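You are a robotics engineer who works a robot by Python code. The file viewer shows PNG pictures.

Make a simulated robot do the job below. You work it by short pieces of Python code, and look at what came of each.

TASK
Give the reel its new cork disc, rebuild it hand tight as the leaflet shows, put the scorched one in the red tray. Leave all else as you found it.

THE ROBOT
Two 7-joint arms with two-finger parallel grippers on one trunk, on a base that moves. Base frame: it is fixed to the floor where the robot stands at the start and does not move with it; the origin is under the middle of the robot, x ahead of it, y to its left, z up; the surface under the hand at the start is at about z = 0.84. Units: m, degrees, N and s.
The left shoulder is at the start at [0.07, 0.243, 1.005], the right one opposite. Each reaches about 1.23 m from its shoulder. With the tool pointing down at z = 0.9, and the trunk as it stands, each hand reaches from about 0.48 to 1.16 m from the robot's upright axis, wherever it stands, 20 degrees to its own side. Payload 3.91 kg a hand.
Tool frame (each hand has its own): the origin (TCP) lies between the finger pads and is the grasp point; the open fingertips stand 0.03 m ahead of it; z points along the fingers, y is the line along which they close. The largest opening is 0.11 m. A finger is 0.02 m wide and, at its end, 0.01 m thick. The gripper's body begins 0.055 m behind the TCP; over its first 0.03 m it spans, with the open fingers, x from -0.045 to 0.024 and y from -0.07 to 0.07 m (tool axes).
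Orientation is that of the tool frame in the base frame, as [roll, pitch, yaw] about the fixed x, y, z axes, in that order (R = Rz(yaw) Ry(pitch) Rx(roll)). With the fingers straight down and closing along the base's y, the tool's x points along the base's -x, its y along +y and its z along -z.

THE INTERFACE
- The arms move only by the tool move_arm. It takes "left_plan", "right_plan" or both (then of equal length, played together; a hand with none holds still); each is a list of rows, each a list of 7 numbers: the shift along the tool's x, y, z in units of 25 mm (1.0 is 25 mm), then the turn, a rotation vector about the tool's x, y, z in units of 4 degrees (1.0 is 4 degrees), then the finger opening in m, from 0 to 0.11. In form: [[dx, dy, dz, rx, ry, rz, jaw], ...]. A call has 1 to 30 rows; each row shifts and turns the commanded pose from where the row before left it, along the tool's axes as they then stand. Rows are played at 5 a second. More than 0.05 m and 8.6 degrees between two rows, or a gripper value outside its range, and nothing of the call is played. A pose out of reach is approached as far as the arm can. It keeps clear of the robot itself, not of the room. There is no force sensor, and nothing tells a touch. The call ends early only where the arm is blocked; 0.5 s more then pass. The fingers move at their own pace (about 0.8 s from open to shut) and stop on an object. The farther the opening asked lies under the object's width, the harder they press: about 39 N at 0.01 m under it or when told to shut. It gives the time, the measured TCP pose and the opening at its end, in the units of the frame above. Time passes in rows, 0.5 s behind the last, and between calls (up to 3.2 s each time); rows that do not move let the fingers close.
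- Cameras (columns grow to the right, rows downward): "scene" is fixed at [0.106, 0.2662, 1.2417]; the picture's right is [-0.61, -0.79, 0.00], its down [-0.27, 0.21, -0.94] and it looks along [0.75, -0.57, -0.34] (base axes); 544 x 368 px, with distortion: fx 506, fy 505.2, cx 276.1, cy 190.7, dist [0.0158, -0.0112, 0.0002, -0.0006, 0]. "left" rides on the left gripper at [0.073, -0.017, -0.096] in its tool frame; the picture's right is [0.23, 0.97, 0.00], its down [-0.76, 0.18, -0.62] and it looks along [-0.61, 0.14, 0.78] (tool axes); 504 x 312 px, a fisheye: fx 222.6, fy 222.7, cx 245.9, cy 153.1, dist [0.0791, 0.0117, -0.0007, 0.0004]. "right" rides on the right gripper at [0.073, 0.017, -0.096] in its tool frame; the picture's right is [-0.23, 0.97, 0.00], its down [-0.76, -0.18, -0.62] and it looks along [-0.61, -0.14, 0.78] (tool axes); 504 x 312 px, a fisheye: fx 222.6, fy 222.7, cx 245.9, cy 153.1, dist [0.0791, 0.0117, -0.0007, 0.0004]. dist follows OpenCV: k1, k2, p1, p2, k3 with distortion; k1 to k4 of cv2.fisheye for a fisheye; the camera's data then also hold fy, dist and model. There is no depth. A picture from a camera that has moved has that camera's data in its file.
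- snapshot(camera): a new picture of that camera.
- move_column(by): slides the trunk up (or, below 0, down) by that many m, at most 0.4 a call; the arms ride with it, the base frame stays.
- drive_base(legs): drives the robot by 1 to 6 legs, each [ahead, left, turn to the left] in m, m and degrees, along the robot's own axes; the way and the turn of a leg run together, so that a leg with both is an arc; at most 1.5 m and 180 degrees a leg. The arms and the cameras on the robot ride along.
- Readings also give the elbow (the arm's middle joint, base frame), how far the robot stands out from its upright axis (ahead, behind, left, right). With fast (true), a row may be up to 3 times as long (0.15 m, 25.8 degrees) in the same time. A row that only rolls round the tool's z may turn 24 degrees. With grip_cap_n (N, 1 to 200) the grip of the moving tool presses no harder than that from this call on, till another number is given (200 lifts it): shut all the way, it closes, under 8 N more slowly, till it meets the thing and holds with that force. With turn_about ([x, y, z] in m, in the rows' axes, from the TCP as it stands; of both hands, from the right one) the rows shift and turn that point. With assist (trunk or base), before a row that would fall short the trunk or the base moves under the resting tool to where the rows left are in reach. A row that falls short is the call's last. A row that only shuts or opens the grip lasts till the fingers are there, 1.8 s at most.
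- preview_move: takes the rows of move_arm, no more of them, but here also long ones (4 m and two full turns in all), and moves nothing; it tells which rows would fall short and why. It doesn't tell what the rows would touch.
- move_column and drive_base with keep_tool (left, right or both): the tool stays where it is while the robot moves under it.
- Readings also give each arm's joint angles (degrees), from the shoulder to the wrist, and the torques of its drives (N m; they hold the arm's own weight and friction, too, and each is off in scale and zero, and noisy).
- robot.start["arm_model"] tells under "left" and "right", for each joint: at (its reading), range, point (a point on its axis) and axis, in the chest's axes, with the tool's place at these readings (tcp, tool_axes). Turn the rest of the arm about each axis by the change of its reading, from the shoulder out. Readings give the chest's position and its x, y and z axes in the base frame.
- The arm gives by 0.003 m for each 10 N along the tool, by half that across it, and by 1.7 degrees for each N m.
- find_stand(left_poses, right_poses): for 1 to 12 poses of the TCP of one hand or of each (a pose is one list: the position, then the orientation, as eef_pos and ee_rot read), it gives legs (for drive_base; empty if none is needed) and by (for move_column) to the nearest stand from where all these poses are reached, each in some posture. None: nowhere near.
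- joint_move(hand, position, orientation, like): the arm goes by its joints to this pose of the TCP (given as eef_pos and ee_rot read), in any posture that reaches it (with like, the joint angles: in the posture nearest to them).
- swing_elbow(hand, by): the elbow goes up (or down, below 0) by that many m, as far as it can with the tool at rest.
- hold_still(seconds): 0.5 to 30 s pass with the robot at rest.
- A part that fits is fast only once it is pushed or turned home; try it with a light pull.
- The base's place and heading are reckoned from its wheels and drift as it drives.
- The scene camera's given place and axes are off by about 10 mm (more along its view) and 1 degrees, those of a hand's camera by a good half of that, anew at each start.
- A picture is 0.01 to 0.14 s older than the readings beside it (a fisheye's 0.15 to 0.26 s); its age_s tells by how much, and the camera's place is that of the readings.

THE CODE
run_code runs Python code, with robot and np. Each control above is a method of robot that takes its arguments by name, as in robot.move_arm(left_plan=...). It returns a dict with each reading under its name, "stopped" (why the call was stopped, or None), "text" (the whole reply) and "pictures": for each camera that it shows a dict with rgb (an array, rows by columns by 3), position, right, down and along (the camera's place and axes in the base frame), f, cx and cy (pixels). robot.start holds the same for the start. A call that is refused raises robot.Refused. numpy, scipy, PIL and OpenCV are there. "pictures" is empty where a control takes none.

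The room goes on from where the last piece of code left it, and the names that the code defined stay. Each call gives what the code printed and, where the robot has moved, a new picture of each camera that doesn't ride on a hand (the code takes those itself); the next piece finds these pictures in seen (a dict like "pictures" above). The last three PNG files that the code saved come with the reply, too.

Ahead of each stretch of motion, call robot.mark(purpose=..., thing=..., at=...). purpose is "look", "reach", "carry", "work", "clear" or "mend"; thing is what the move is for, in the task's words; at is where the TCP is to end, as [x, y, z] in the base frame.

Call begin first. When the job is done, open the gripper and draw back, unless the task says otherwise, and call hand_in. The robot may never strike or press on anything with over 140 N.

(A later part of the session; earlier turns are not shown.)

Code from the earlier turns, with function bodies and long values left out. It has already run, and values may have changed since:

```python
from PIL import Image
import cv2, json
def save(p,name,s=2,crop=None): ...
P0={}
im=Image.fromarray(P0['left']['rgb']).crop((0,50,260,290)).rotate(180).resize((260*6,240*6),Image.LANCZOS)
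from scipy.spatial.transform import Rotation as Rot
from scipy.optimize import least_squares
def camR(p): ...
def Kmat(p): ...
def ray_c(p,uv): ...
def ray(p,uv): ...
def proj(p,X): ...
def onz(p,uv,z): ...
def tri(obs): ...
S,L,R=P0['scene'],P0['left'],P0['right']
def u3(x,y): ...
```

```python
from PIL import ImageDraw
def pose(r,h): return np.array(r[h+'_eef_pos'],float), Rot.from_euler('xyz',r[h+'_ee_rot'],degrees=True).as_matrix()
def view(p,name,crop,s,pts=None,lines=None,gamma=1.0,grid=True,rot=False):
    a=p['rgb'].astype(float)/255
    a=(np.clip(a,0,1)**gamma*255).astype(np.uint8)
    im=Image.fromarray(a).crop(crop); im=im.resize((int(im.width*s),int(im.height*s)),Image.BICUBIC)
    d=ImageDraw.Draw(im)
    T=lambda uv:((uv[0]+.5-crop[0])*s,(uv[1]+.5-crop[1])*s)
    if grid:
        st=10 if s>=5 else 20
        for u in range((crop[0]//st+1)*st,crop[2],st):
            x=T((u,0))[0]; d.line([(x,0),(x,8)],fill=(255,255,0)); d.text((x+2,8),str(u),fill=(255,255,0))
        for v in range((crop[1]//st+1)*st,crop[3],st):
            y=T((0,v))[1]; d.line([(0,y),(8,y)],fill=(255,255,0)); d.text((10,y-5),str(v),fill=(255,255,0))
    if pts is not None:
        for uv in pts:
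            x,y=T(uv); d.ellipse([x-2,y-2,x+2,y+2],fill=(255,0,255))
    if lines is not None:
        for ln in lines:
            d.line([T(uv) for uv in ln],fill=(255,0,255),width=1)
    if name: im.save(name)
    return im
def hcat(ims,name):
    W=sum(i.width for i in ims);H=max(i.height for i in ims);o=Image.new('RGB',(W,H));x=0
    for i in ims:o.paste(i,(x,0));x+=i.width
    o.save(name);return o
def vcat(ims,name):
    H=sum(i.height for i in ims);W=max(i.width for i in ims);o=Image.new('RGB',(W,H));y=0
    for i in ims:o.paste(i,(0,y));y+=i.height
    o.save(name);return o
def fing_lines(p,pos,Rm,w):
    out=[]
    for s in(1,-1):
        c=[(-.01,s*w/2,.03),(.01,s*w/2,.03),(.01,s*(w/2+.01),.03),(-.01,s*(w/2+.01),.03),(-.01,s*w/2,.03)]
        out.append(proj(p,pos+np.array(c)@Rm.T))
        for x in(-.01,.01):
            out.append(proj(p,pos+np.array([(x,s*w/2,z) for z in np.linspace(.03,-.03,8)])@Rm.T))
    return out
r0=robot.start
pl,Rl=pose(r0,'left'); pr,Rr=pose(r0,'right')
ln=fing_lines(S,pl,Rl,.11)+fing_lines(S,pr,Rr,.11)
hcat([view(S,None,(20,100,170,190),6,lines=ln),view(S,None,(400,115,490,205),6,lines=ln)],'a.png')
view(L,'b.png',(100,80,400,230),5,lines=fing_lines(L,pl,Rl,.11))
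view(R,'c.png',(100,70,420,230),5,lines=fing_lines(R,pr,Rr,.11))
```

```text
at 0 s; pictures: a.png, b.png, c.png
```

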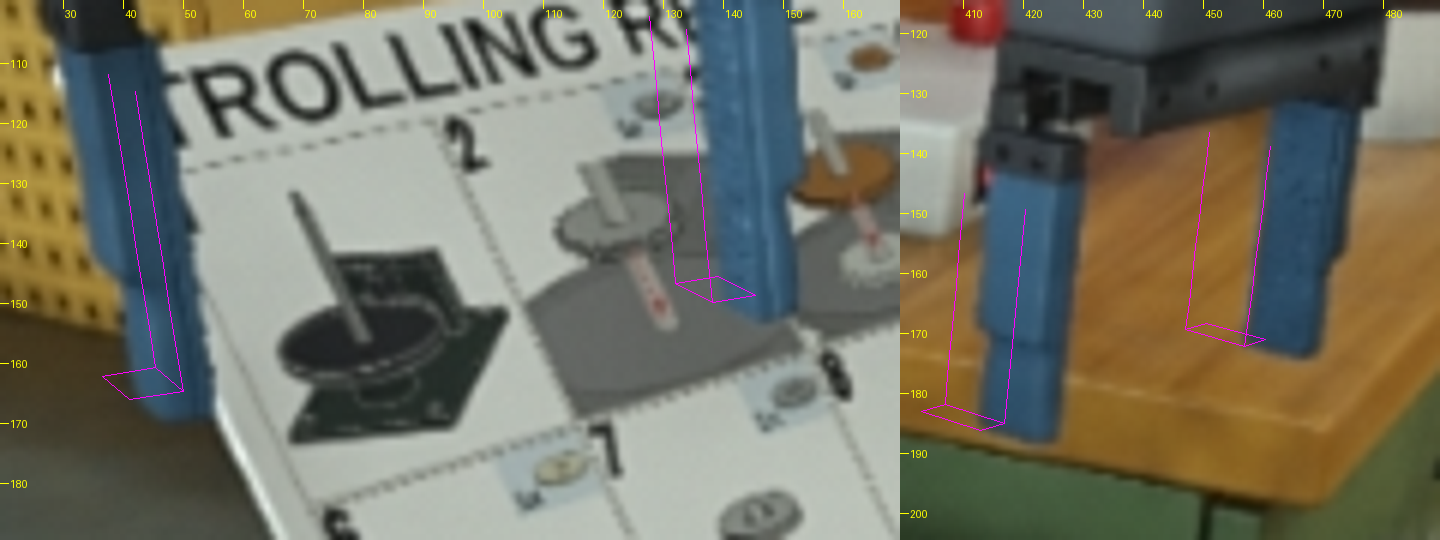

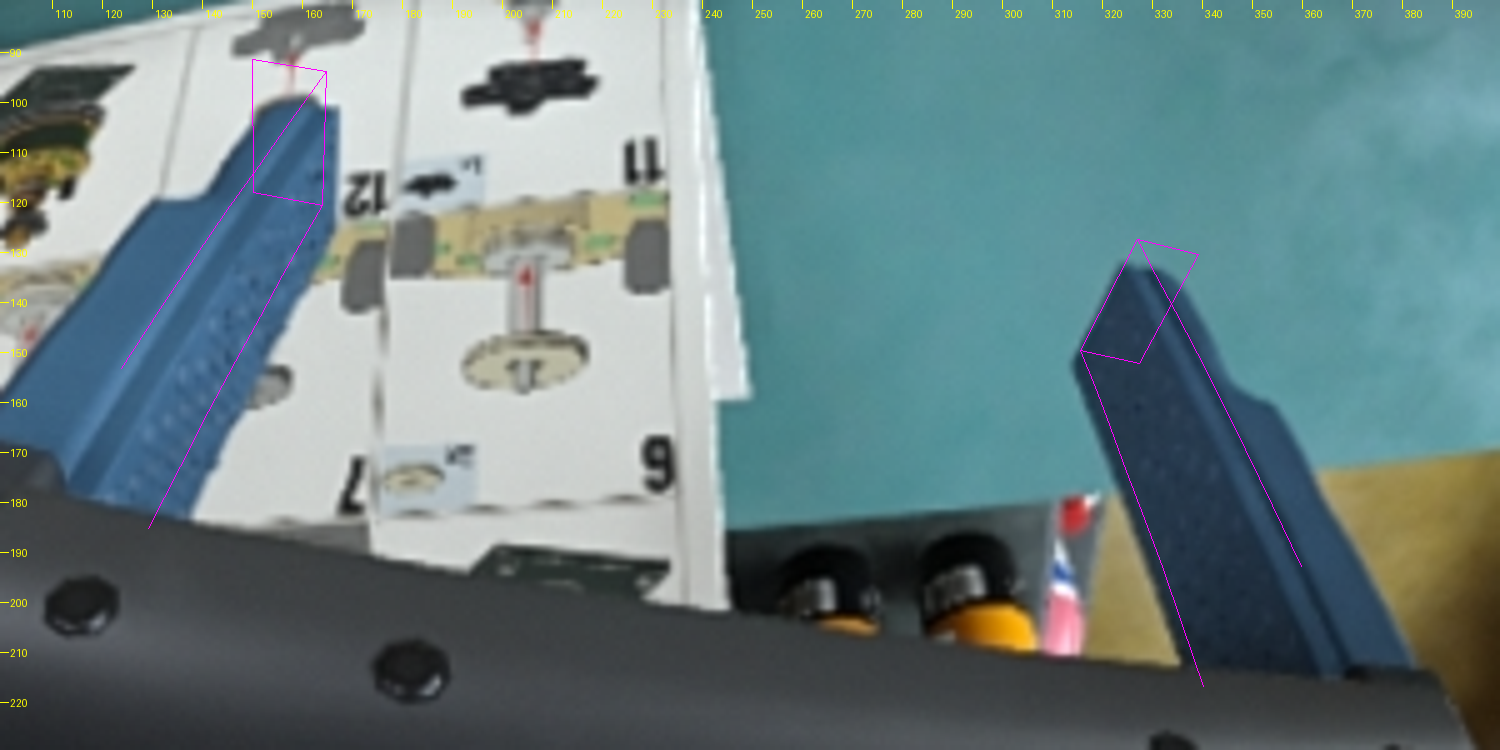

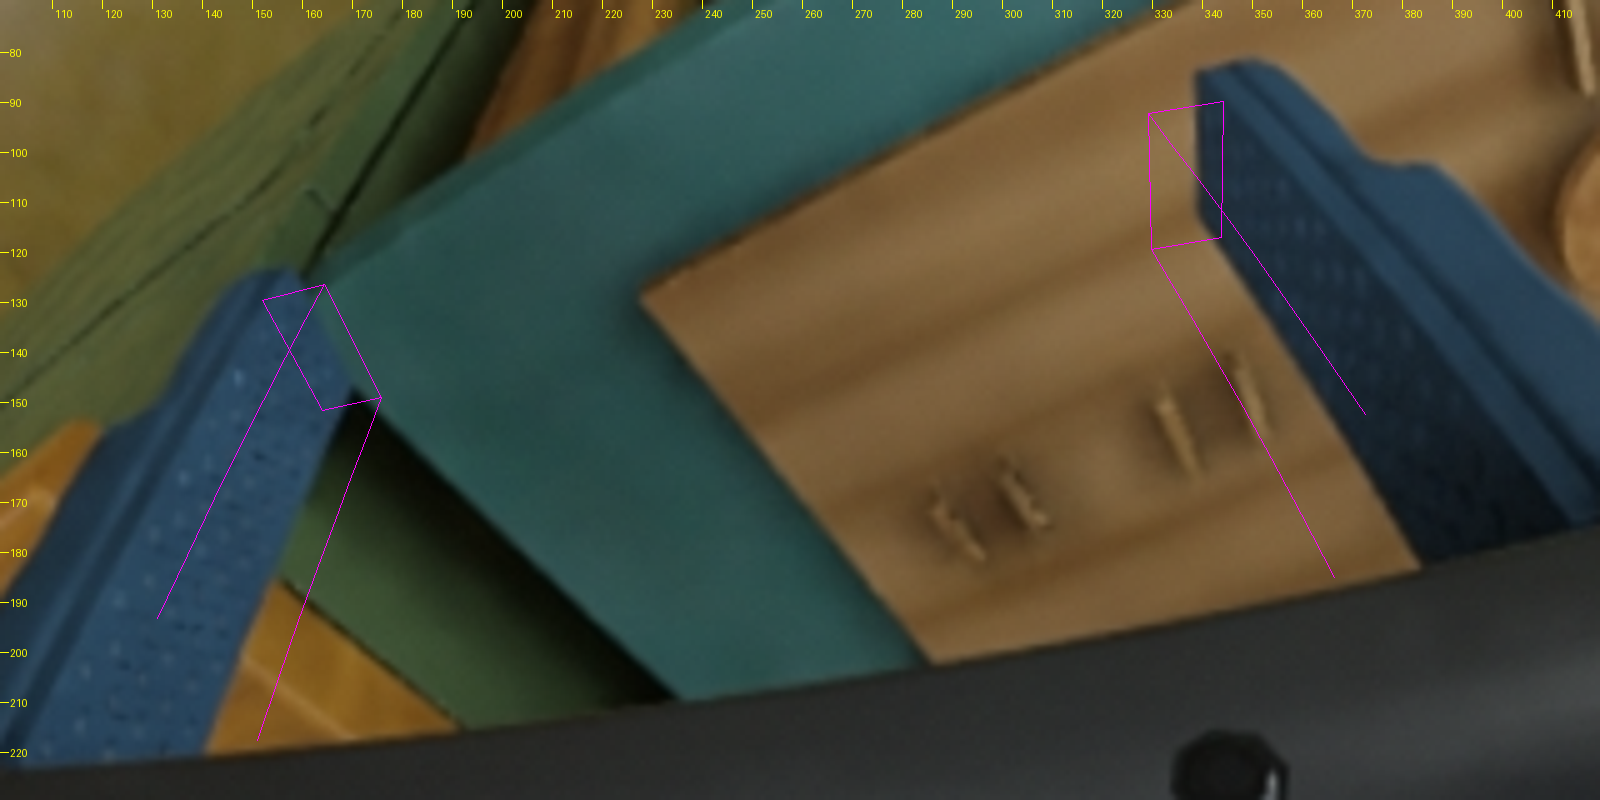

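```python
# nominal hand-camera mounts from the start data
NOM={}
for h,p,(pp,RR) in (('left',L,(pl,Rl)),('right',R,(pr,Rr))):
    print(h,RR.T@(p['position']-pp),(RR.T@camR(p)).T)
def mount(h):
    s=1 if h=='left' else -1
    p=P0[h]; pp,RR=pose(r0,h)
    M=RR.T@camR(p); U,_,Vt=np.linalg.svd(M); return np.array([.073,-.017*s,-.096]),U@Vt
NOM={h:mount(h) for h in('left','right')}
CAL={'scene':np.zeros(6),'left':np.zeros(6),'right':np.zeros(6)}
VIEWS={}
def addview(name,cam,p,r=None):
    v={'cam':cam,'p':p}
    if cam!='scene':
        # tool pose implied by the camera data (finer than the rounded readings)
        t,M=NOM[cam]; U,_,Vt=np.linalg.svd(camR(p)); Rt=(U@Vt)@M.T
        v['tR']=Rt; v['tp']=p['position']-Rt@t
    if r is not None: v['r']={k:r[k] for k in r if k not in('pictures','text','arm_model')}
    VIEWS[name]=v; return v
def cam(name,cal=None,dp=None):
    cal=cal or CAL; v=VIEWS[name]; p=dict(v['p']); c=cal[v['cam']]
    if v['cam']=='scene':
        U,_,Vt=np.linalg.svd(camR(p)); Rm=(U@Vt)@Rot.from_rotvec(c[3:]).as_matrix(); pos=p['position']+c[:3]
    else:
        t,M=NOM[v['cam']]; tp,tR=v['tp'],v['tR']
        if dp is not None: tp=tp+dp[:3]; tR=Rot.from_rotvec(dp[3:]).as_matrix()@tR
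        Rm=tR@M@Rot.from_rotvec(c[3:]).as_matrix(); pos=tp+tR@(t+c[:3])
    p['position']=pos;p['right'],p['down'],p['along']=Rm.T
    return p
addview('S0','scene',S,r0);addview('L0','left',L,r0);addview('R0','right',R,r0)
print(VIEWS['L0']['tp'],pl,VIEWS['R0']['tp'],pr)
OBS={ 'cork':{'S0':u3(904,762),'L0':u3(207,14),'R0':u3(1293,331)},
 'bNL':{'S0':u3(1037,880),'R0':u3(1340,54)},'bNR':{'S0':u3(1244,675),'R0':u3(684,386)},
 'bFR':{'S0':u3(937,603),'L0':u3(50,298)},'bFL':{'R0':u3(1360,455),'L0':u3(369,203)},
 'lBL':{'S0':u3(361,910),'L0':u3(714,200)},'lBR':{'S0':u3(843,632),'L0':u3(128,318)},'lTR':{'S0':u3(663,236),'L0':u3(20,768)},
 'boltFL':{'S0':u3(414,929),'L0':u3(713,119)},'boltFR':{'R0':u3(1495,368),'L0':u3(526,152)},
 'screwNL':{'S0':u3(1030,868),'R0':u3(1330,77)},'tabNR':{'S0':u3(1352,657),'R0':u3(487,385)}}
# known points: (view, world point, pixel, sigma)
KN=[]
def fing_obs(vn,w,uvs,sig=1.0):
    v=VIEWS[vn]
    for (sx,sy),uv in uvs.items():
        KN.append((vn,('tool',np.array([.009*sx,sy*w/2,.03])),np.array(uv,float),sig))
fing_obs('L0',.11,{(1,-1):(167,101),(-1,-1):(166,124.5),(1,1):(324,131.5),(-1,1):(314.3,151.5)})
fing_obs('R0',.1098,{(1,1):(338.5,83.5),(-1,1):(339,112),(1,-1):(158,123),(-1,-1):(170,146.5)})
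for (pp,RR),s,d in (((pl,Rl),1,(5,3.5)),((pl,Rl),-1,(7,3.3)),((pr,Rr),1,(9.5,2)),((pr,Rr),-1,(10,2.2))):
    X=pp+RR@np.array([0,s*.06,.03]); KN.append(('S0',('world',X),proj(S,X)[0]+d,1.0))
SAMEZ=[['bNL','bNR','bFR','bFL'],['lBL','lBR'],['boltFL','boltFR']]
PTS={}
def BA(verbose=True,sig=0.7,freepose=True):
    global CAL,PTS,DP
    names=[n for n in OBS if len(OBS[n])>1]
    X0=[tri([(cam(v),uv) for v,uv in OBS[n].items()])[0] for n in names]
    used=sorted({v for n in names for v in OBS[n]}|{k[0] for k in KN})
    hv=[v for v in used if VIEWS[v]['cam']!='scene']
    x0=np.r_[CAL['scene'],CAL['left'],CAL['right'],np.ravel(X0),np.zeros(6*len(hv))]
    def un(x):
        cal={'scene':x[:6],'left':x[6:12],'right':x[12:18]}; X=x[18:18+3*len(names)].reshape(-1,3); D=x[18+3*len(names):].reshape(-1,6)
        return cal,X,dict(zip(hv,D))
    def res(x,info=False):
        cal,X,D=un(x); cs={v:cam(v,cal,D.get(v)) for v in used}; out=[];lab=[]
        for v in used:
            idx=[i for i,n in enumerate(names) if v in OBS[n]]
            if idx:
                e=proj(cs[v],X[idx])-np.array([OBS[names[i]][v] for i in idx]); out.append(e.ravel()/sig); lab+=[(v,names[i],e[j]) for j,i in enumerate(idx)]
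        for v,(k,P),uv,s in KN:
            if k=='tool': e=proj(cam(v,cal),VIEWS[v]['tp']+VIEWS[v]['tR']@P)[0]-uv
            else: e=proj(cs[v],P)[0]-uv
            out.append(e/s); lab.append((v,k,e))
        out+= [cal['scene'][:3]/.010,cal['scene'][3:]/.017]
        for h in('left','right'): out+=[cal[h][:3]/.006,cal[h][3:]/.01]
        for v in hv: out+=[D[v][:3]/.0004,D[v][3:]/.0015]
        for g in SAMEZ:
            z=np.array([X[names.index(n),2] for n in g if n in names])
            if len(z)>1: out.append((z-z.mean())/.001)
        return lab if info else np.concatenate(out)
    s=least_squares(res,x0,loss='soft_l1',f_scale=1.5,x_scale=.01)
    CAL,X,DP=un(s.x); PTS=dict(zip(names,X))
    if verbose:
        for k in CAL: print(k,(CAL[k][:3]*1000).round(1),np.degrees(CAL[k][3:]).round(2))
        lab=res(s.x,True); print('rms',np.sqrt(np.mean([e@e for _,_,e in lab])))
        for v,n,e in lab:
            if np.linalg.norm(e)>1.3: print('  ',v,n,e.round(1))
        for n in names:
            if not n.startswith('_'): print(n,PTS[n])
BA()
```

```text
left [ 0.0737 -0.0175 -0.0973] [[ 0.2269  0.9739  0.0001]
 [-0.7623  0.1777 -0.6224]
 [-0.6062  0.1411  0.7827]]
right [ 0.0724  0.0159 -0.0955] [[-0.2252  0.9743 -0.0035]
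 [-0.7611 -0.1782 -0.6236]
 [-0.6082 -0.1377  0.7818]]
[0.7367 0.0731 1.0942] [0.7374 0.0736 1.0929] [ 0.5938 -0.4436  0.9963] [ 0.5932 -0.4425  0.9968]
scene [15.4  1.5 -3.6] [ 0.31 -0.13  0.26]
left [ 3.8  0.4 -4.8] [ 0.86 -0.51  0.27]
right [-10.6  -3.1  10.9] [ 0.01 -0.34  0.26]
rms 0.4149163850756297
cork [ 0.6909 -0.2168  0.8582]
bNL [ 0.5754 -0.2044  0.8449]
bNR [ 0.6711 -0.4864  0.8447]
bFR [ 0.8878 -0.4129  0.845 ]
bFL [ 0.7919 -0.1272  0.8452]
lBL [0.7593 0.0645 0.8404]
lBR [ 0.897  -0.3359  0.8405]
lTR [ 1.0507 -0.2959  1.1006]
boltFL [0.7162 0.0553 0.848 ]
boltFR [ 0.7492 -0.0361  0.8477]
screwNL [ 0.5843 -0.2088  0.8454]
tabNR [ 0.6505 -0.5712  0.8417]
at 0 s; pictures: none, as the robot has not moved
```

```python
for c in ['left','right','scene']:
    r=robot.snapshot(camera=c); print(r['text']); print(r['pictures'][c]['position'])
Sc=cam('S0')
view(S,'a.png',(170,200,280,330),11,gamma=0.7)
view(S,'b.png',(240,195,420,300),8,gamma=1)
```

```text
taken
[0.6637 0.0558 1.1901]
taken
[ 0.521  -0.4263  1.0924]
taken
[0.106  0.2662 1.2417]
at 0 s; pictures: a.png, b.png
```

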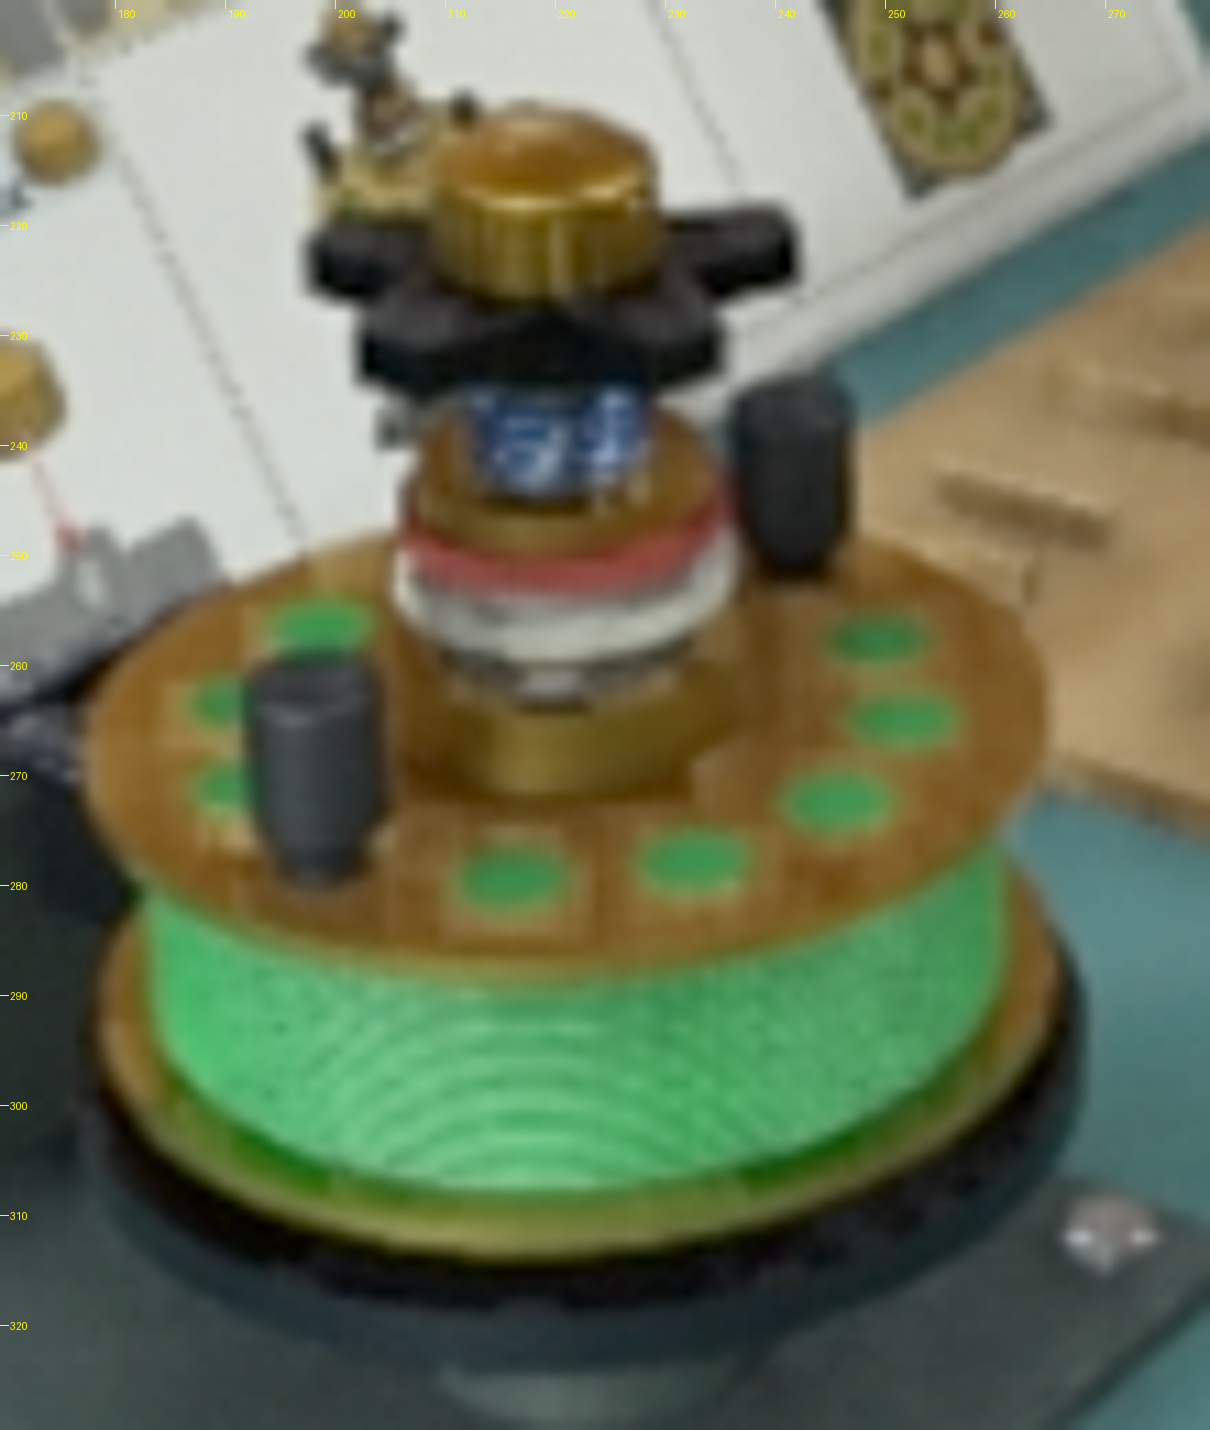

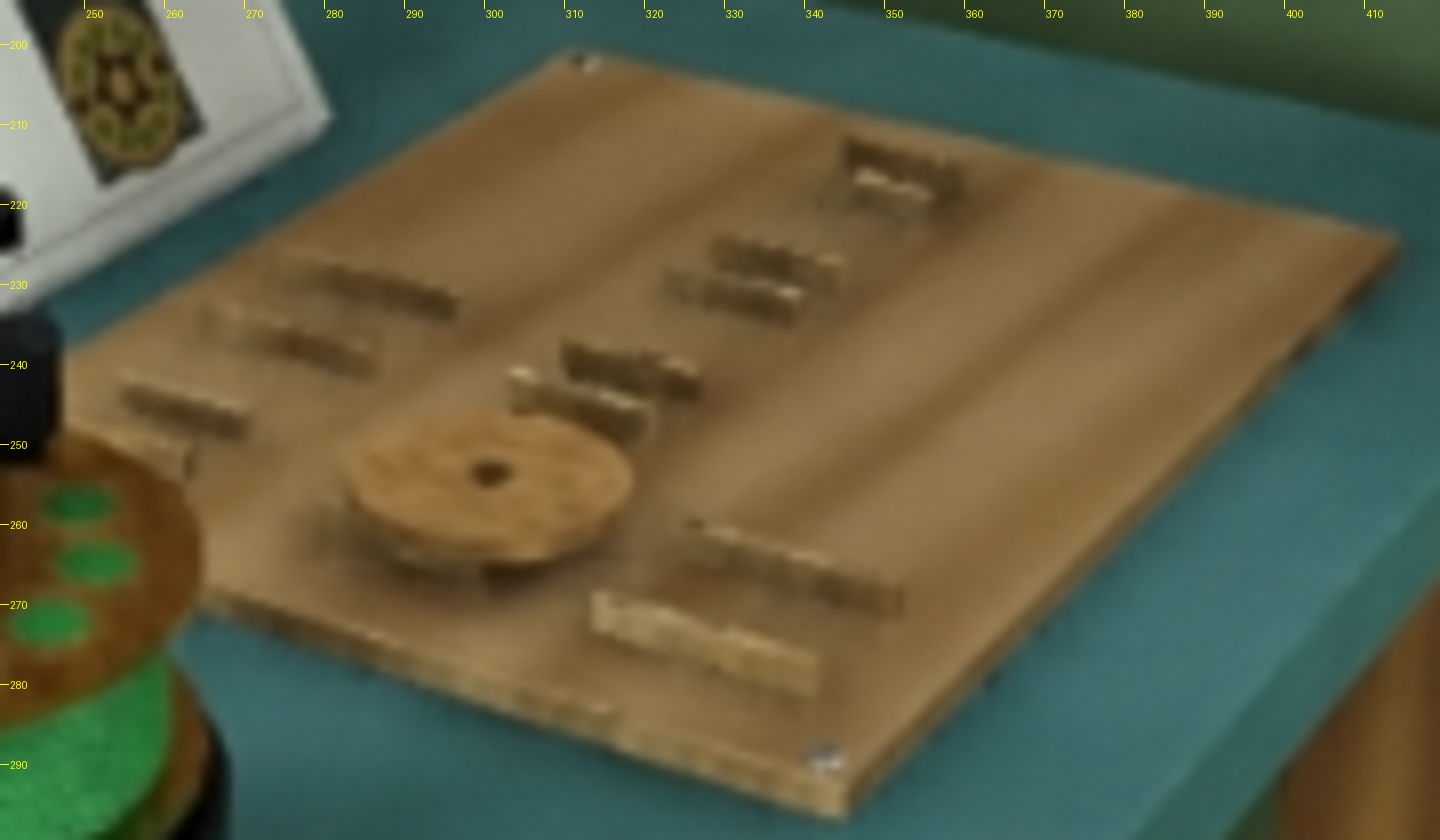

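```python
Sc=cam('S0');Lc=cam('L0');Rc=cam('R0')
b=onz(Sc,[u3(679,1049),u3(812,937)],0.849); print(b)
mN=b.mean(0); mF=(PTS['boltFL']+PTS['boltFR'])/2; print(mN,mF)
d=ray(Sc,(221,266))[0]
A=np.array([[d[0],-(mF-mN)[0]],[d[1],-(mF-mN)[1]]]); t=np.linalg.solve(A,(mN-Sc['position'])[:2]); X=Sc['position']+t[0]*d; print('axis',X,t)
AX=X[:2].copy()
def circ(c,z,r,n=60):
    a=np.linspace(0,2*np.pi,n); return np.c_[c[0]+r*np.cos(a),c[1]+r*np.sin(a),np.full(n,z)]
def zr(p,c,uvL,uvR,uvF):
    # circle on axis c: radius from side pixels, height from the front pixel
    def f(x):
        q=proj(p,circ(c,x[0],x[1],360))
        return [(q[:,0].max()-q[:,0].min())-(uvR-uvL), q[:,1].max()-uvF]
    return least_squares(f,[.95,.02],x_scale=.01).x
for n,a in dict(captop=(208.8,229.2,219),capbot=(208.8,229.5,226.5),brass_top=(207.3,232.8,247.5),red_top=(206,235,251),red_bot=(206,235,253.8),white_top=(205.4,236.6,257),white_bot=(205.4,236.6,260),bear_bot=(209.5,232.5,264),hub_bot=(205.5,236.5,272),fl_top=(177,264.8,287),line_bot=(183,260.5,307.5),fl2=(178.5,265.5,312),frame=(176.5,268,318.5),spring=(212.3,228.2,244.5)).items():
    print(n,zr(Sc,AX,*a))
ln=[circ(AX,0.925,.054)]
print('rails')
def u8(x,y): return np.array([240+x/8-.5,195+y/8-.5])
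for n,(a,b_) in dict(A1=((595,595),(820,655)),A2=((690,522),(905,590)),B1=((510,372),(652,408)),B2=((562,343),(702,372)),C1=((665,272),(803,297)),C2=((712,238),(845,262)),D1=((845,175),(932,190)),D2=((845,140),(965,172)),E2=((122,383),(250,412)),F1=((203,308),(380,352)),F2=((290,255),(458,295))).items():
    q=onz(Sc,[u8(*a),u8(*b_)],0.853); print(n,q.mean(0),np.linalg.norm(q[0]-q[1]),np.degrees(np.arctan2(*(q[0]-q[1])[1::-1])))
```

```text
[[ 0.5665  0.0061  0.849 ]
 [ 0.5976 -0.0842  0.849 ]]
[ 0.582  -0.0391  0.849 ] [0.7327 0.0096 0.8478]
axis [ 0.6236 -0.0256  0.9277] [0.6592 0.2757]
captop [0.9984 0.0125]
capbot [0.9886 0.0128]
brass_top [0.9619 0.0159]
red_top [0.9582 0.0182]
red_bot [0.9544 0.0182]
white_top [0.9507 0.0196]
white_bot [0.9466 0.0197]
bear_bot [0.9384 0.0146]
hub_bot [0.93   0.0197]
fl_top [0.9299 0.0556]
line_bot [0.8983 0.05  ]
fl2 [0.8961 0.0561]
frame [0.8891 0.0592]
spring [0.963  0.0099]
rails
A1 [ 0.6246 -0.2153  0.853 ] 0.04760917043401688 22.40843779263533
A2 [ 0.6343 -0.2486  0.853 ] 0.04896959788530237 16.41062631159023
B1 [ 0.7178 -0.2648  0.853 ] 0.03481087256052561 21.00746818473754
B2 [ 0.7232 -0.2845  0.853 ] 0.03345084578497804 25.446413420267152
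C1 [ 0.738  -0.3293  0.853 ] 0.033505869037075996 27.334506489738473
C2 [ 0.7459 -0.351   0.853 ] 0.03286748365693465 26.854389534325797
D1 [ 0.7589 -0.4006  0.853 ] 0.022115476611812776 26.69221893343385
D2 [ 0.7685 -0.4159  0.853 ] 0.03406734726669451 14.344937417683777
E2 [ 0.7677 -0.1949  0.853 ] 0.03170590476049542 25.067336373278685
F1 [ 0.7812 -0.2339  0.853 ] 0.04640449714785686 21.66050648697383
F2 [ 0.7934 -0.2673  0.853 ] 0.044886362980796395 21.67344259900989
at 0 s; pictures: none, as the robot has not moved
```

```python
from scipy.spatial.transform import Slerp
RD=np.diag([-1.,1,-1])
def Rdown(yaw): return Rot.from_euler('z',yaw,degrees=True).as_matrix()@RD
CMD={'left':[(pl+VIEWS['L0']['tp'])/2,RD.copy(),.11],'right':[(pr+VIEWS['R0']['tp'])/2,RD.copy(),.11]}
def rows_from(start,poses):
    p,Rm,_=start; rows=[]
    for q,Q,j in poses:
        d=Rm.T@(np.array(q)-p)/.025; rv=np.degrees(Rot.from_matrix(Rm.T@Q).as_rotvec())/4
        rows.append([*map(float,d),*map(float,rv),float(j)]); p=np.array(q,float);Rm=Q
    return rows
def prev(h,poses):
    r=robot.preview_move(**{h+'_plan':rows_from(CMD[h],poses)}); print(r['text']); return r
print(onz(Sc,[(198.5,278),(241.5,250.5)],0.93))
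r=prev('right',[((.62,-.3,1.07),RD,.06),((*AX,1.09),RD,.06),((*AX,1.02),RD,.06),((*AX,.92),RD,.06),((*AX,1.06),RD,.06),((.77,-.41,1.0),Rdown(19),.06),((.77,-.41,.88),Rdown(19),.06)])
print(r.keys())
e=lambda Rm:list(Rot.from_matrix(Rm).as_euler('xyz',degrees=True))
print(robot.find_stand(right_poses=[[*AX,1.09,*e(RD)],[*AX,.92,*e(RD)],[.77,-.41,.88,*e(Rdown(19))],[.63,-.41,.88,*e(Rdown(19))]]))
```

```text
[[ 0.6106  0.0141  0.93  ]
 [ 0.6403 -0.0684  0.93  ]]
every row is in reach
dict_keys(['stopped', 'text', 'every row is in reach', 'pictures'])
{'stopped': None, 'text': 'legs: []\nby: 0.0', 'legs': [], 'by': 0.0, 'pictures': {}}
at 0 s; pictures: scene
```

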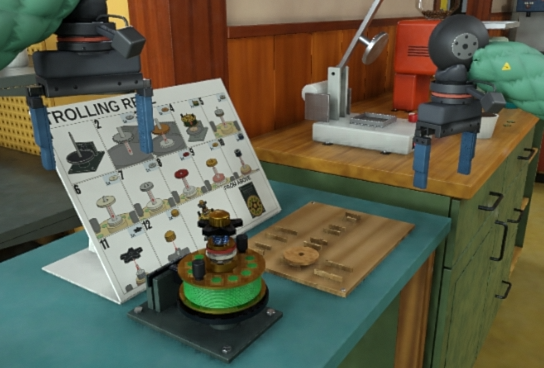

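```python
YAW={'left':0.,'right':0.}
LOG=[]
def ease(n,k=1.0):
    # trapezoid-like smooth profile
    t=np.linspace(0,1,2001); a=min(.5,max(.18,2.2/n)) 
    v=np.minimum(1,np.minimum(t,1-t)/a); v=.5-.5*np.cos(np.pi*v); v=v+.12; s=np.r_[0,np.cumsum((v[1:]+v[:-1])/2)]; s/=s[-1]
    return np.interp(np.arange(1,n+1)/n,t,s)
def dense(W,rad=0.02):
    # W rows: x,y,z,yaw,jaw ; corners rounded with quadratic beziers
    W=np.array(W,float); out=[W[0]]
    for i in range(1,len(W)-1):
        a,b,c=W[i-1],W[i],W[i+1]; la=np.linalg.norm((b-a)[:3]); lc=np.linalg.norm((c-b)[:3])
        r=rad[i-1] if np.ndim(rad) else rad
        fa=min(.5,r/max(la,1e-6)); fc=min(.5,r/max(lc,1e-6)); p0=b+(a-b)*fa; p2=b+(c-b)*fc
        for t in np.linspace(0,1,12): out.append((1-t)**2*p0+2*t*(1-t)*b+t*t*p2)
    out.append(W[-1]); return np.array(out)
def state(h): return np.r_[CMD[h][0],YAW[h],CMD[h][2]]
def plan(h,wps,v=.035,w=8.0,n=None,rad=.02,vz=None):
    D=dense([state(h)]+[list(x) for x in wps],rad); dd=np.diff(D,axis=0)
    c=np.maximum.reduce([np.linalg.norm(dd[:,:3],axis=1)/v,np.abs(dd[:,3])/w,np.abs(dd[:,2])/(vz or v)])+1e-7
    s=np.r_[0,np.cumsum(c)]
    if n is None:
        n=max(2,int(np.ceil(s[-1])))
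        while np.diff(np.r_[0,ease(n)]).max()*s[-1]>1.0: n+=1
    u=ease(n)*s[-1]
    return np.array([np.interp(u,s,D[:,k]) for k in range(5)]).T
def play(left=None,right=None,quiet=False,**kw):
    global last
    T={h:np.array(t,float) for h,t in(('left',left),('right',right)) if t is not None}
    n=max(len(t) for t in T.values())
    for h in T:
        if len(T[h])<n: T[h]=np.r_[T[h],np.repeat(T[h][-1:],n-len(T[h]),0)]
    for i in range(0,n,30):
        args={h+'_plan':rows_from(CMD[h],[(q[:3],Rdown(q[3]),min(.11,max(0,q[4]))) for q in T[h][i:i+30]]) for h in T}
        r=robot.move_arm(**args,**kw); last=r
        for h in T:
            q=T[h][i:i+30][-1]; CMD[h]=[q[:3].copy(),Rdown(q[3]),q[4]]; YAW[h]=q[3]
        LOG.append({'cmd':{h:state(h) for h in CMD},'r':{k:r[k] for k in r if k not in('pictures','text')}})
        if not quiet:
            for h in T: rep(h,r)
        if r['stopped']: print('STOPPED',r['stopped'],r['text']); break
    return r
def rep(h,r):
    p,Rm=pose(r,h); er=np.degrees(Rot.from_matrix(Rm@CMD[h][1].T).as_rotvec())
    print(h[0].upper(),'t',r['t'],'cmd',state(h).round(4),'err mm',((p-CMD[h][0])*1000).round(1),'deg',er.round(1),'grip',r[h+'_grip_width'],'j67',r[h+'_joint angles'][5:],'tq',r[h+'_joint torques'])
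def snap(name,c):
    r=robot.snapshot(camera=c); v=addview(name,c,r['pictures'][c],last); v['cmd']={h:state(h) for h in CMD}; return v['p']
# check the left camera's view of the reel from its waiting place
def fakecam(h,pos,yaw):
    VIEWS['_f']={'cam':h,'p':P0[h],'tp':np.array(pos,float),'tR':Rdown(yaw)}; return cam('_f')
for pos,yw in(((.69,.21,1.05),-45),((.69,.21,1.05),-60),((.68,.20,1.08),-60)):
    print(pos,yw,proj(fakecam('left',pos,yw),[(*AX,z) for z in(.89,.95,1.0,1.03)]).round(0).tolist())
print(prev('left',[((.69,.21,1.05),Rdown(-45),.11)])['text'])
```

```text
(0.69, 0.21, 1.05) -45 [[93.0, 126.0], [71.0, 149.0], [48.0, 174.0], [33.0, 193.0]]
(0.69, 0.21, 1.05) -60 [[119.0, 156.0], [102.0, 181.0], [85.0, 208.0], [75.0, 227.0]]
(0.68, 0.2, 1.08) -60 [[133.0, 145.0], [118.0, 168.0], [104.0, 192.0], [94.0, 209.0]]
every row is in reach
every row is in reach
at 0 s; pictures: scene
```

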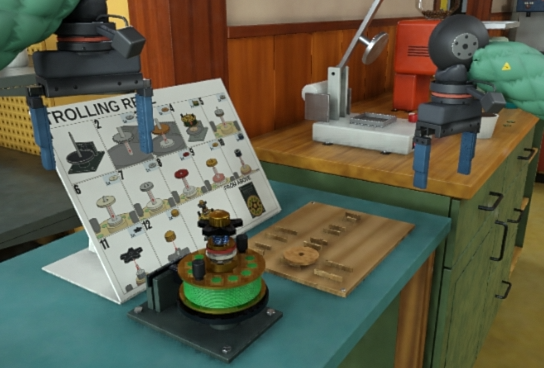

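```python
robot.mark(purpose='reach',thing='cap nut of the reel (left hand makes room)',at=[float(AX[0]),float(AX[1]),1.02])
a=plan('right',[(.64,-.27,1.045,-45,.075)],n=9); b=plan('left',[(.69,.21,1.06,-38,.075)],n=9)
r=play(left=b,right=a); print(r['text']); print(r['pictures'].keys())
save(snap('R1','right'),'a.png',3); save(snap('L1','left'),'b.png',3); snap('S1','scene')
for h,n in(('right','R1'),('left','L1')): print(VIEWS[n]['tp'],pose(r,h)[0],CMD[h][0])
```

```text
L t 3.3 cmd [  0.69    0.21    1.06  -38.      0.075] err mm [0.2 2.9 1. ] deg [-0.1  0.1 -0.1] grip 0.0753 j67 [-104.3, 25.4] tq [42.13, -6.19, 13.27, -5.87, 0.49, -0.12, -0.15]
R t 3.3 cmd [  0.64   -0.27    1.045 -45.      0.075] err mm [-2.4  1.9  1.5] deg [ 0.   0.1 -0.2] grip 0.0759 j67 [106.6, -71.5] tq [34.19, -4.53, 17.09, -4.02, 0.03, -0.01, -0.06]
t: 3.3
left_eef_pos: [0.6902, 0.2129, 1.061]
left_ee_rot: [-179.9, 0.0, 141.9]
left_grip_width: 0.0753
left_joint angles: [107.3, 49.2, -83.2, 109.7, 107.5, -104.3, 25.4]
left_joint torques: [42.13, -6.19, 13.27, -5.87, 0.49, -0.12, -0.15]
left_elbow: [0.4339, 0.6298, 1.1208]
right_eef_pos: [0.6376, -0.2681, 1.0465]
right_ee_rot: [-179.9, -0.1, 134.8]
right_grip_width: 0.0759
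right_joint angles: [103.8, 57.0, -78.5, 117.0, -72.5, 106.6, -71.5]
right_joint torques: [34.19, -4.53, 17.09, -4.02, 0.03, -0.01, -0.06]
right_elbow: [0.3831, -0.6765, 1.0868]
left joints allow a turn about the tool's z of: [200.0, -150.0]
right joints allow a turn about the tool's z of: [250.0, -100.0]
trunk travel left (down, up): [-0.45, 0.49]
robot x, y, heading: [0.0024, 0.0023, -0.0]
stands out: [0.749, 0.27, 0.712, 0.763]
chest position: [0.0092, -0.0006, 1.0035]
chest axes: [[1.0, 0.0, -0.0088], [0.0, 1.0, 0.0004], [0.0088, -0.0004, 1.0]]
dict_keys([])
[ 0.6377 -0.2684  1.0466] [ 0.6376 -0.2681  1.0465] [ 0.64  -0.27   1.045]
[0.6906 0.2114 1.0619] [0.6902 0.2129 1.061 ] [0.69 0.21 1.06]
at 3 s; pictures: scene, a.png, b.png
```

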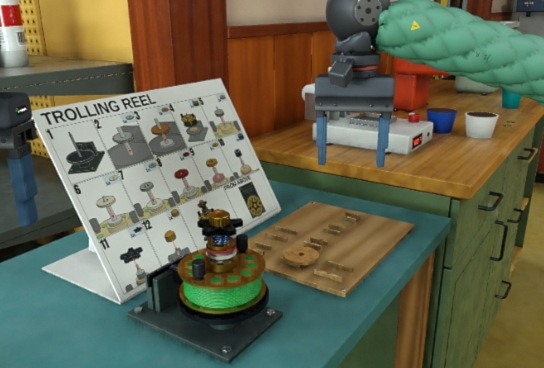

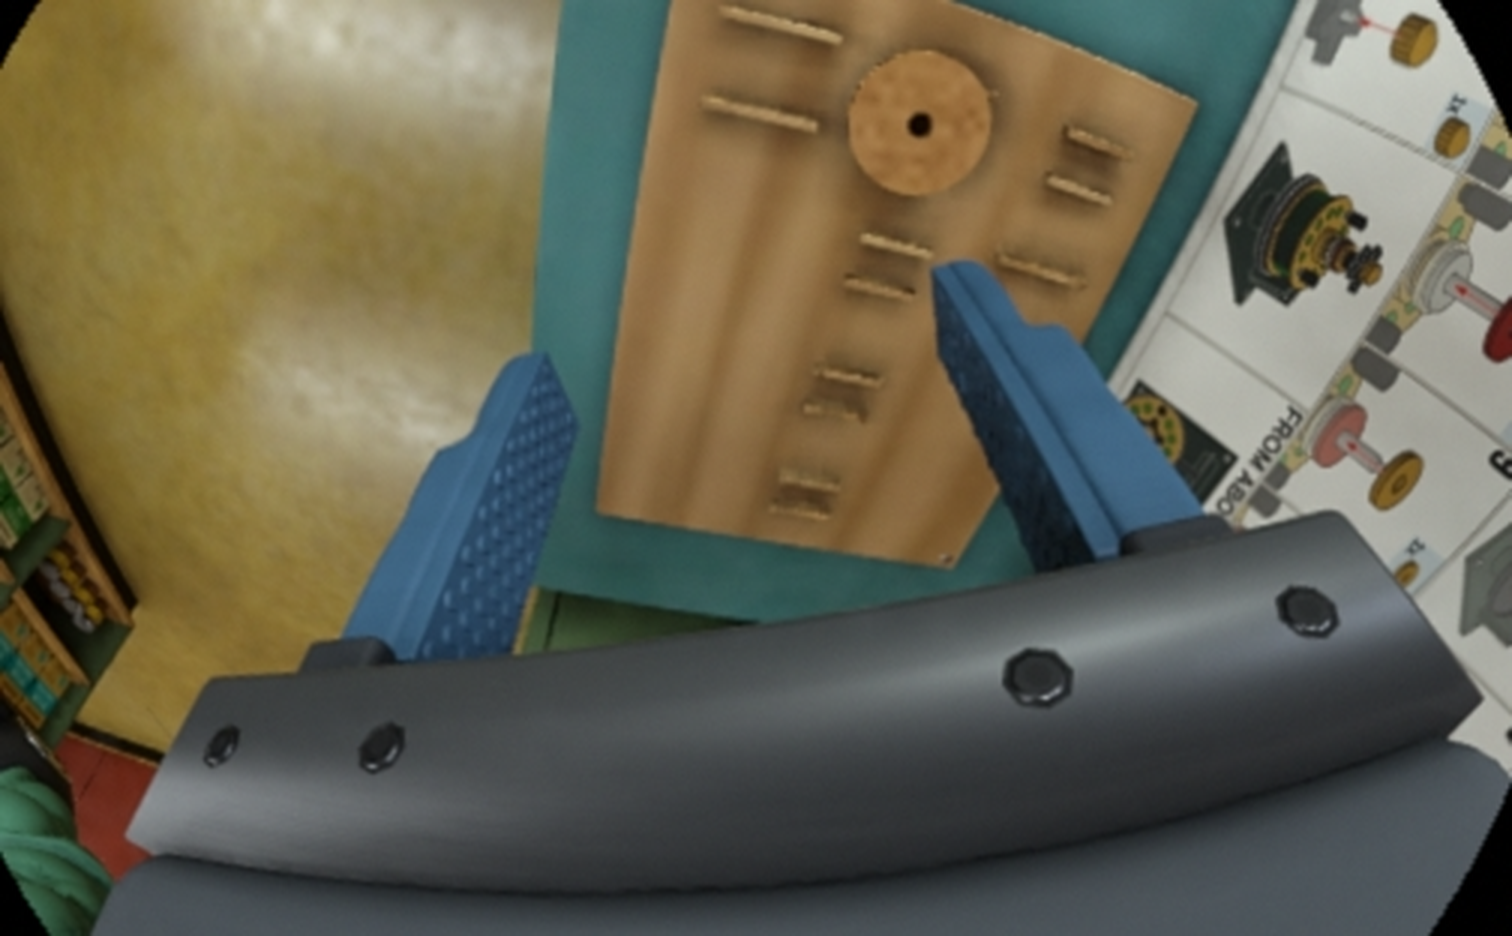

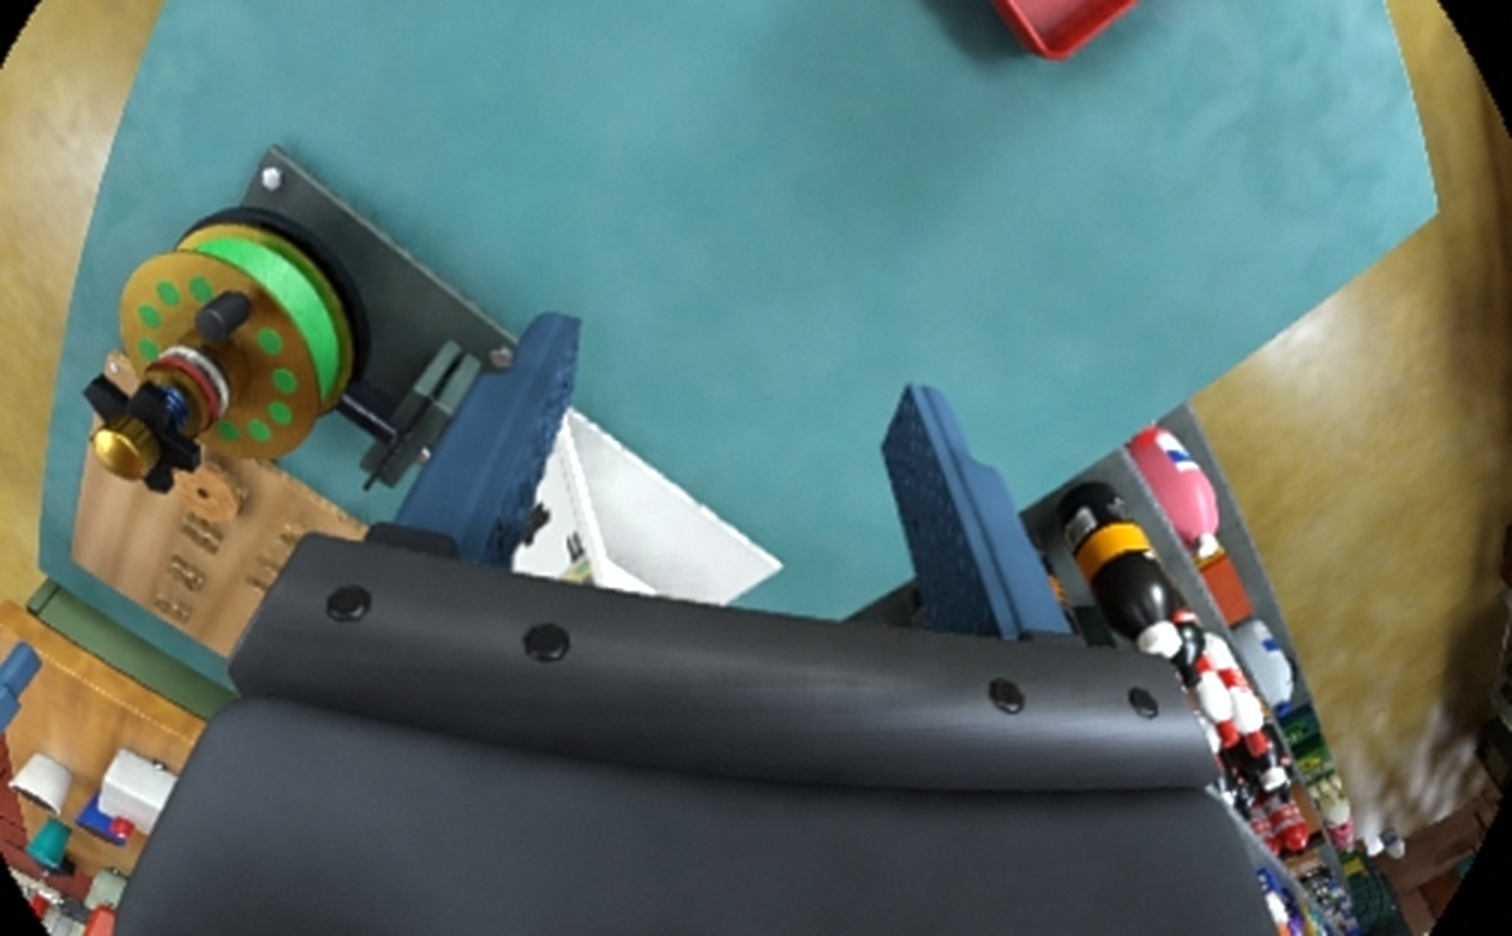

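```python
r=play(right=plan('right',[(.635,-.095,1.07,-135,.06)],w=8.4))
save(snap('R2','right'),'a.png',3); snap('S2','scene'); save(snap('L2','left'),'b.png',2)
print(VIEWS['R2']['tp'],pose(r,'right')[0],CMD['right'][0]); print(VIEWS['L2']['tp'],pose(r,'left'),r['chest position'])
```

```text
R t 7.2 cmd [   0.635   -0.095    1.07  -135.       0.06 ] err mm [-1.7  2.9  2.3] deg [ 0.3 -0.  -0.2] grip 0.0606 j67 [98.3, 31.4] tq [38.31, -3.74, 16.85, -5.47, -0.11, 0.07, -0.05]
[ 0.6321 -0.0917  1.0711] [ 0.6333 -0.0921  1.0723] [ 0.635 -0.095  1.07 ]
[0.6898 0.2134 1.0598] (array([0.6897, 0.2137, 1.0603]), array([[-0.7869,  0.617 , -0.0022],
       [ 0.617 ,  0.7869, -0.0027],
       [ 0.    , -0.0035, -1.    ]])) [0.0098, 0.0005, 1.0048]
at 7 s; pictures: scene, a.png, b.png
```

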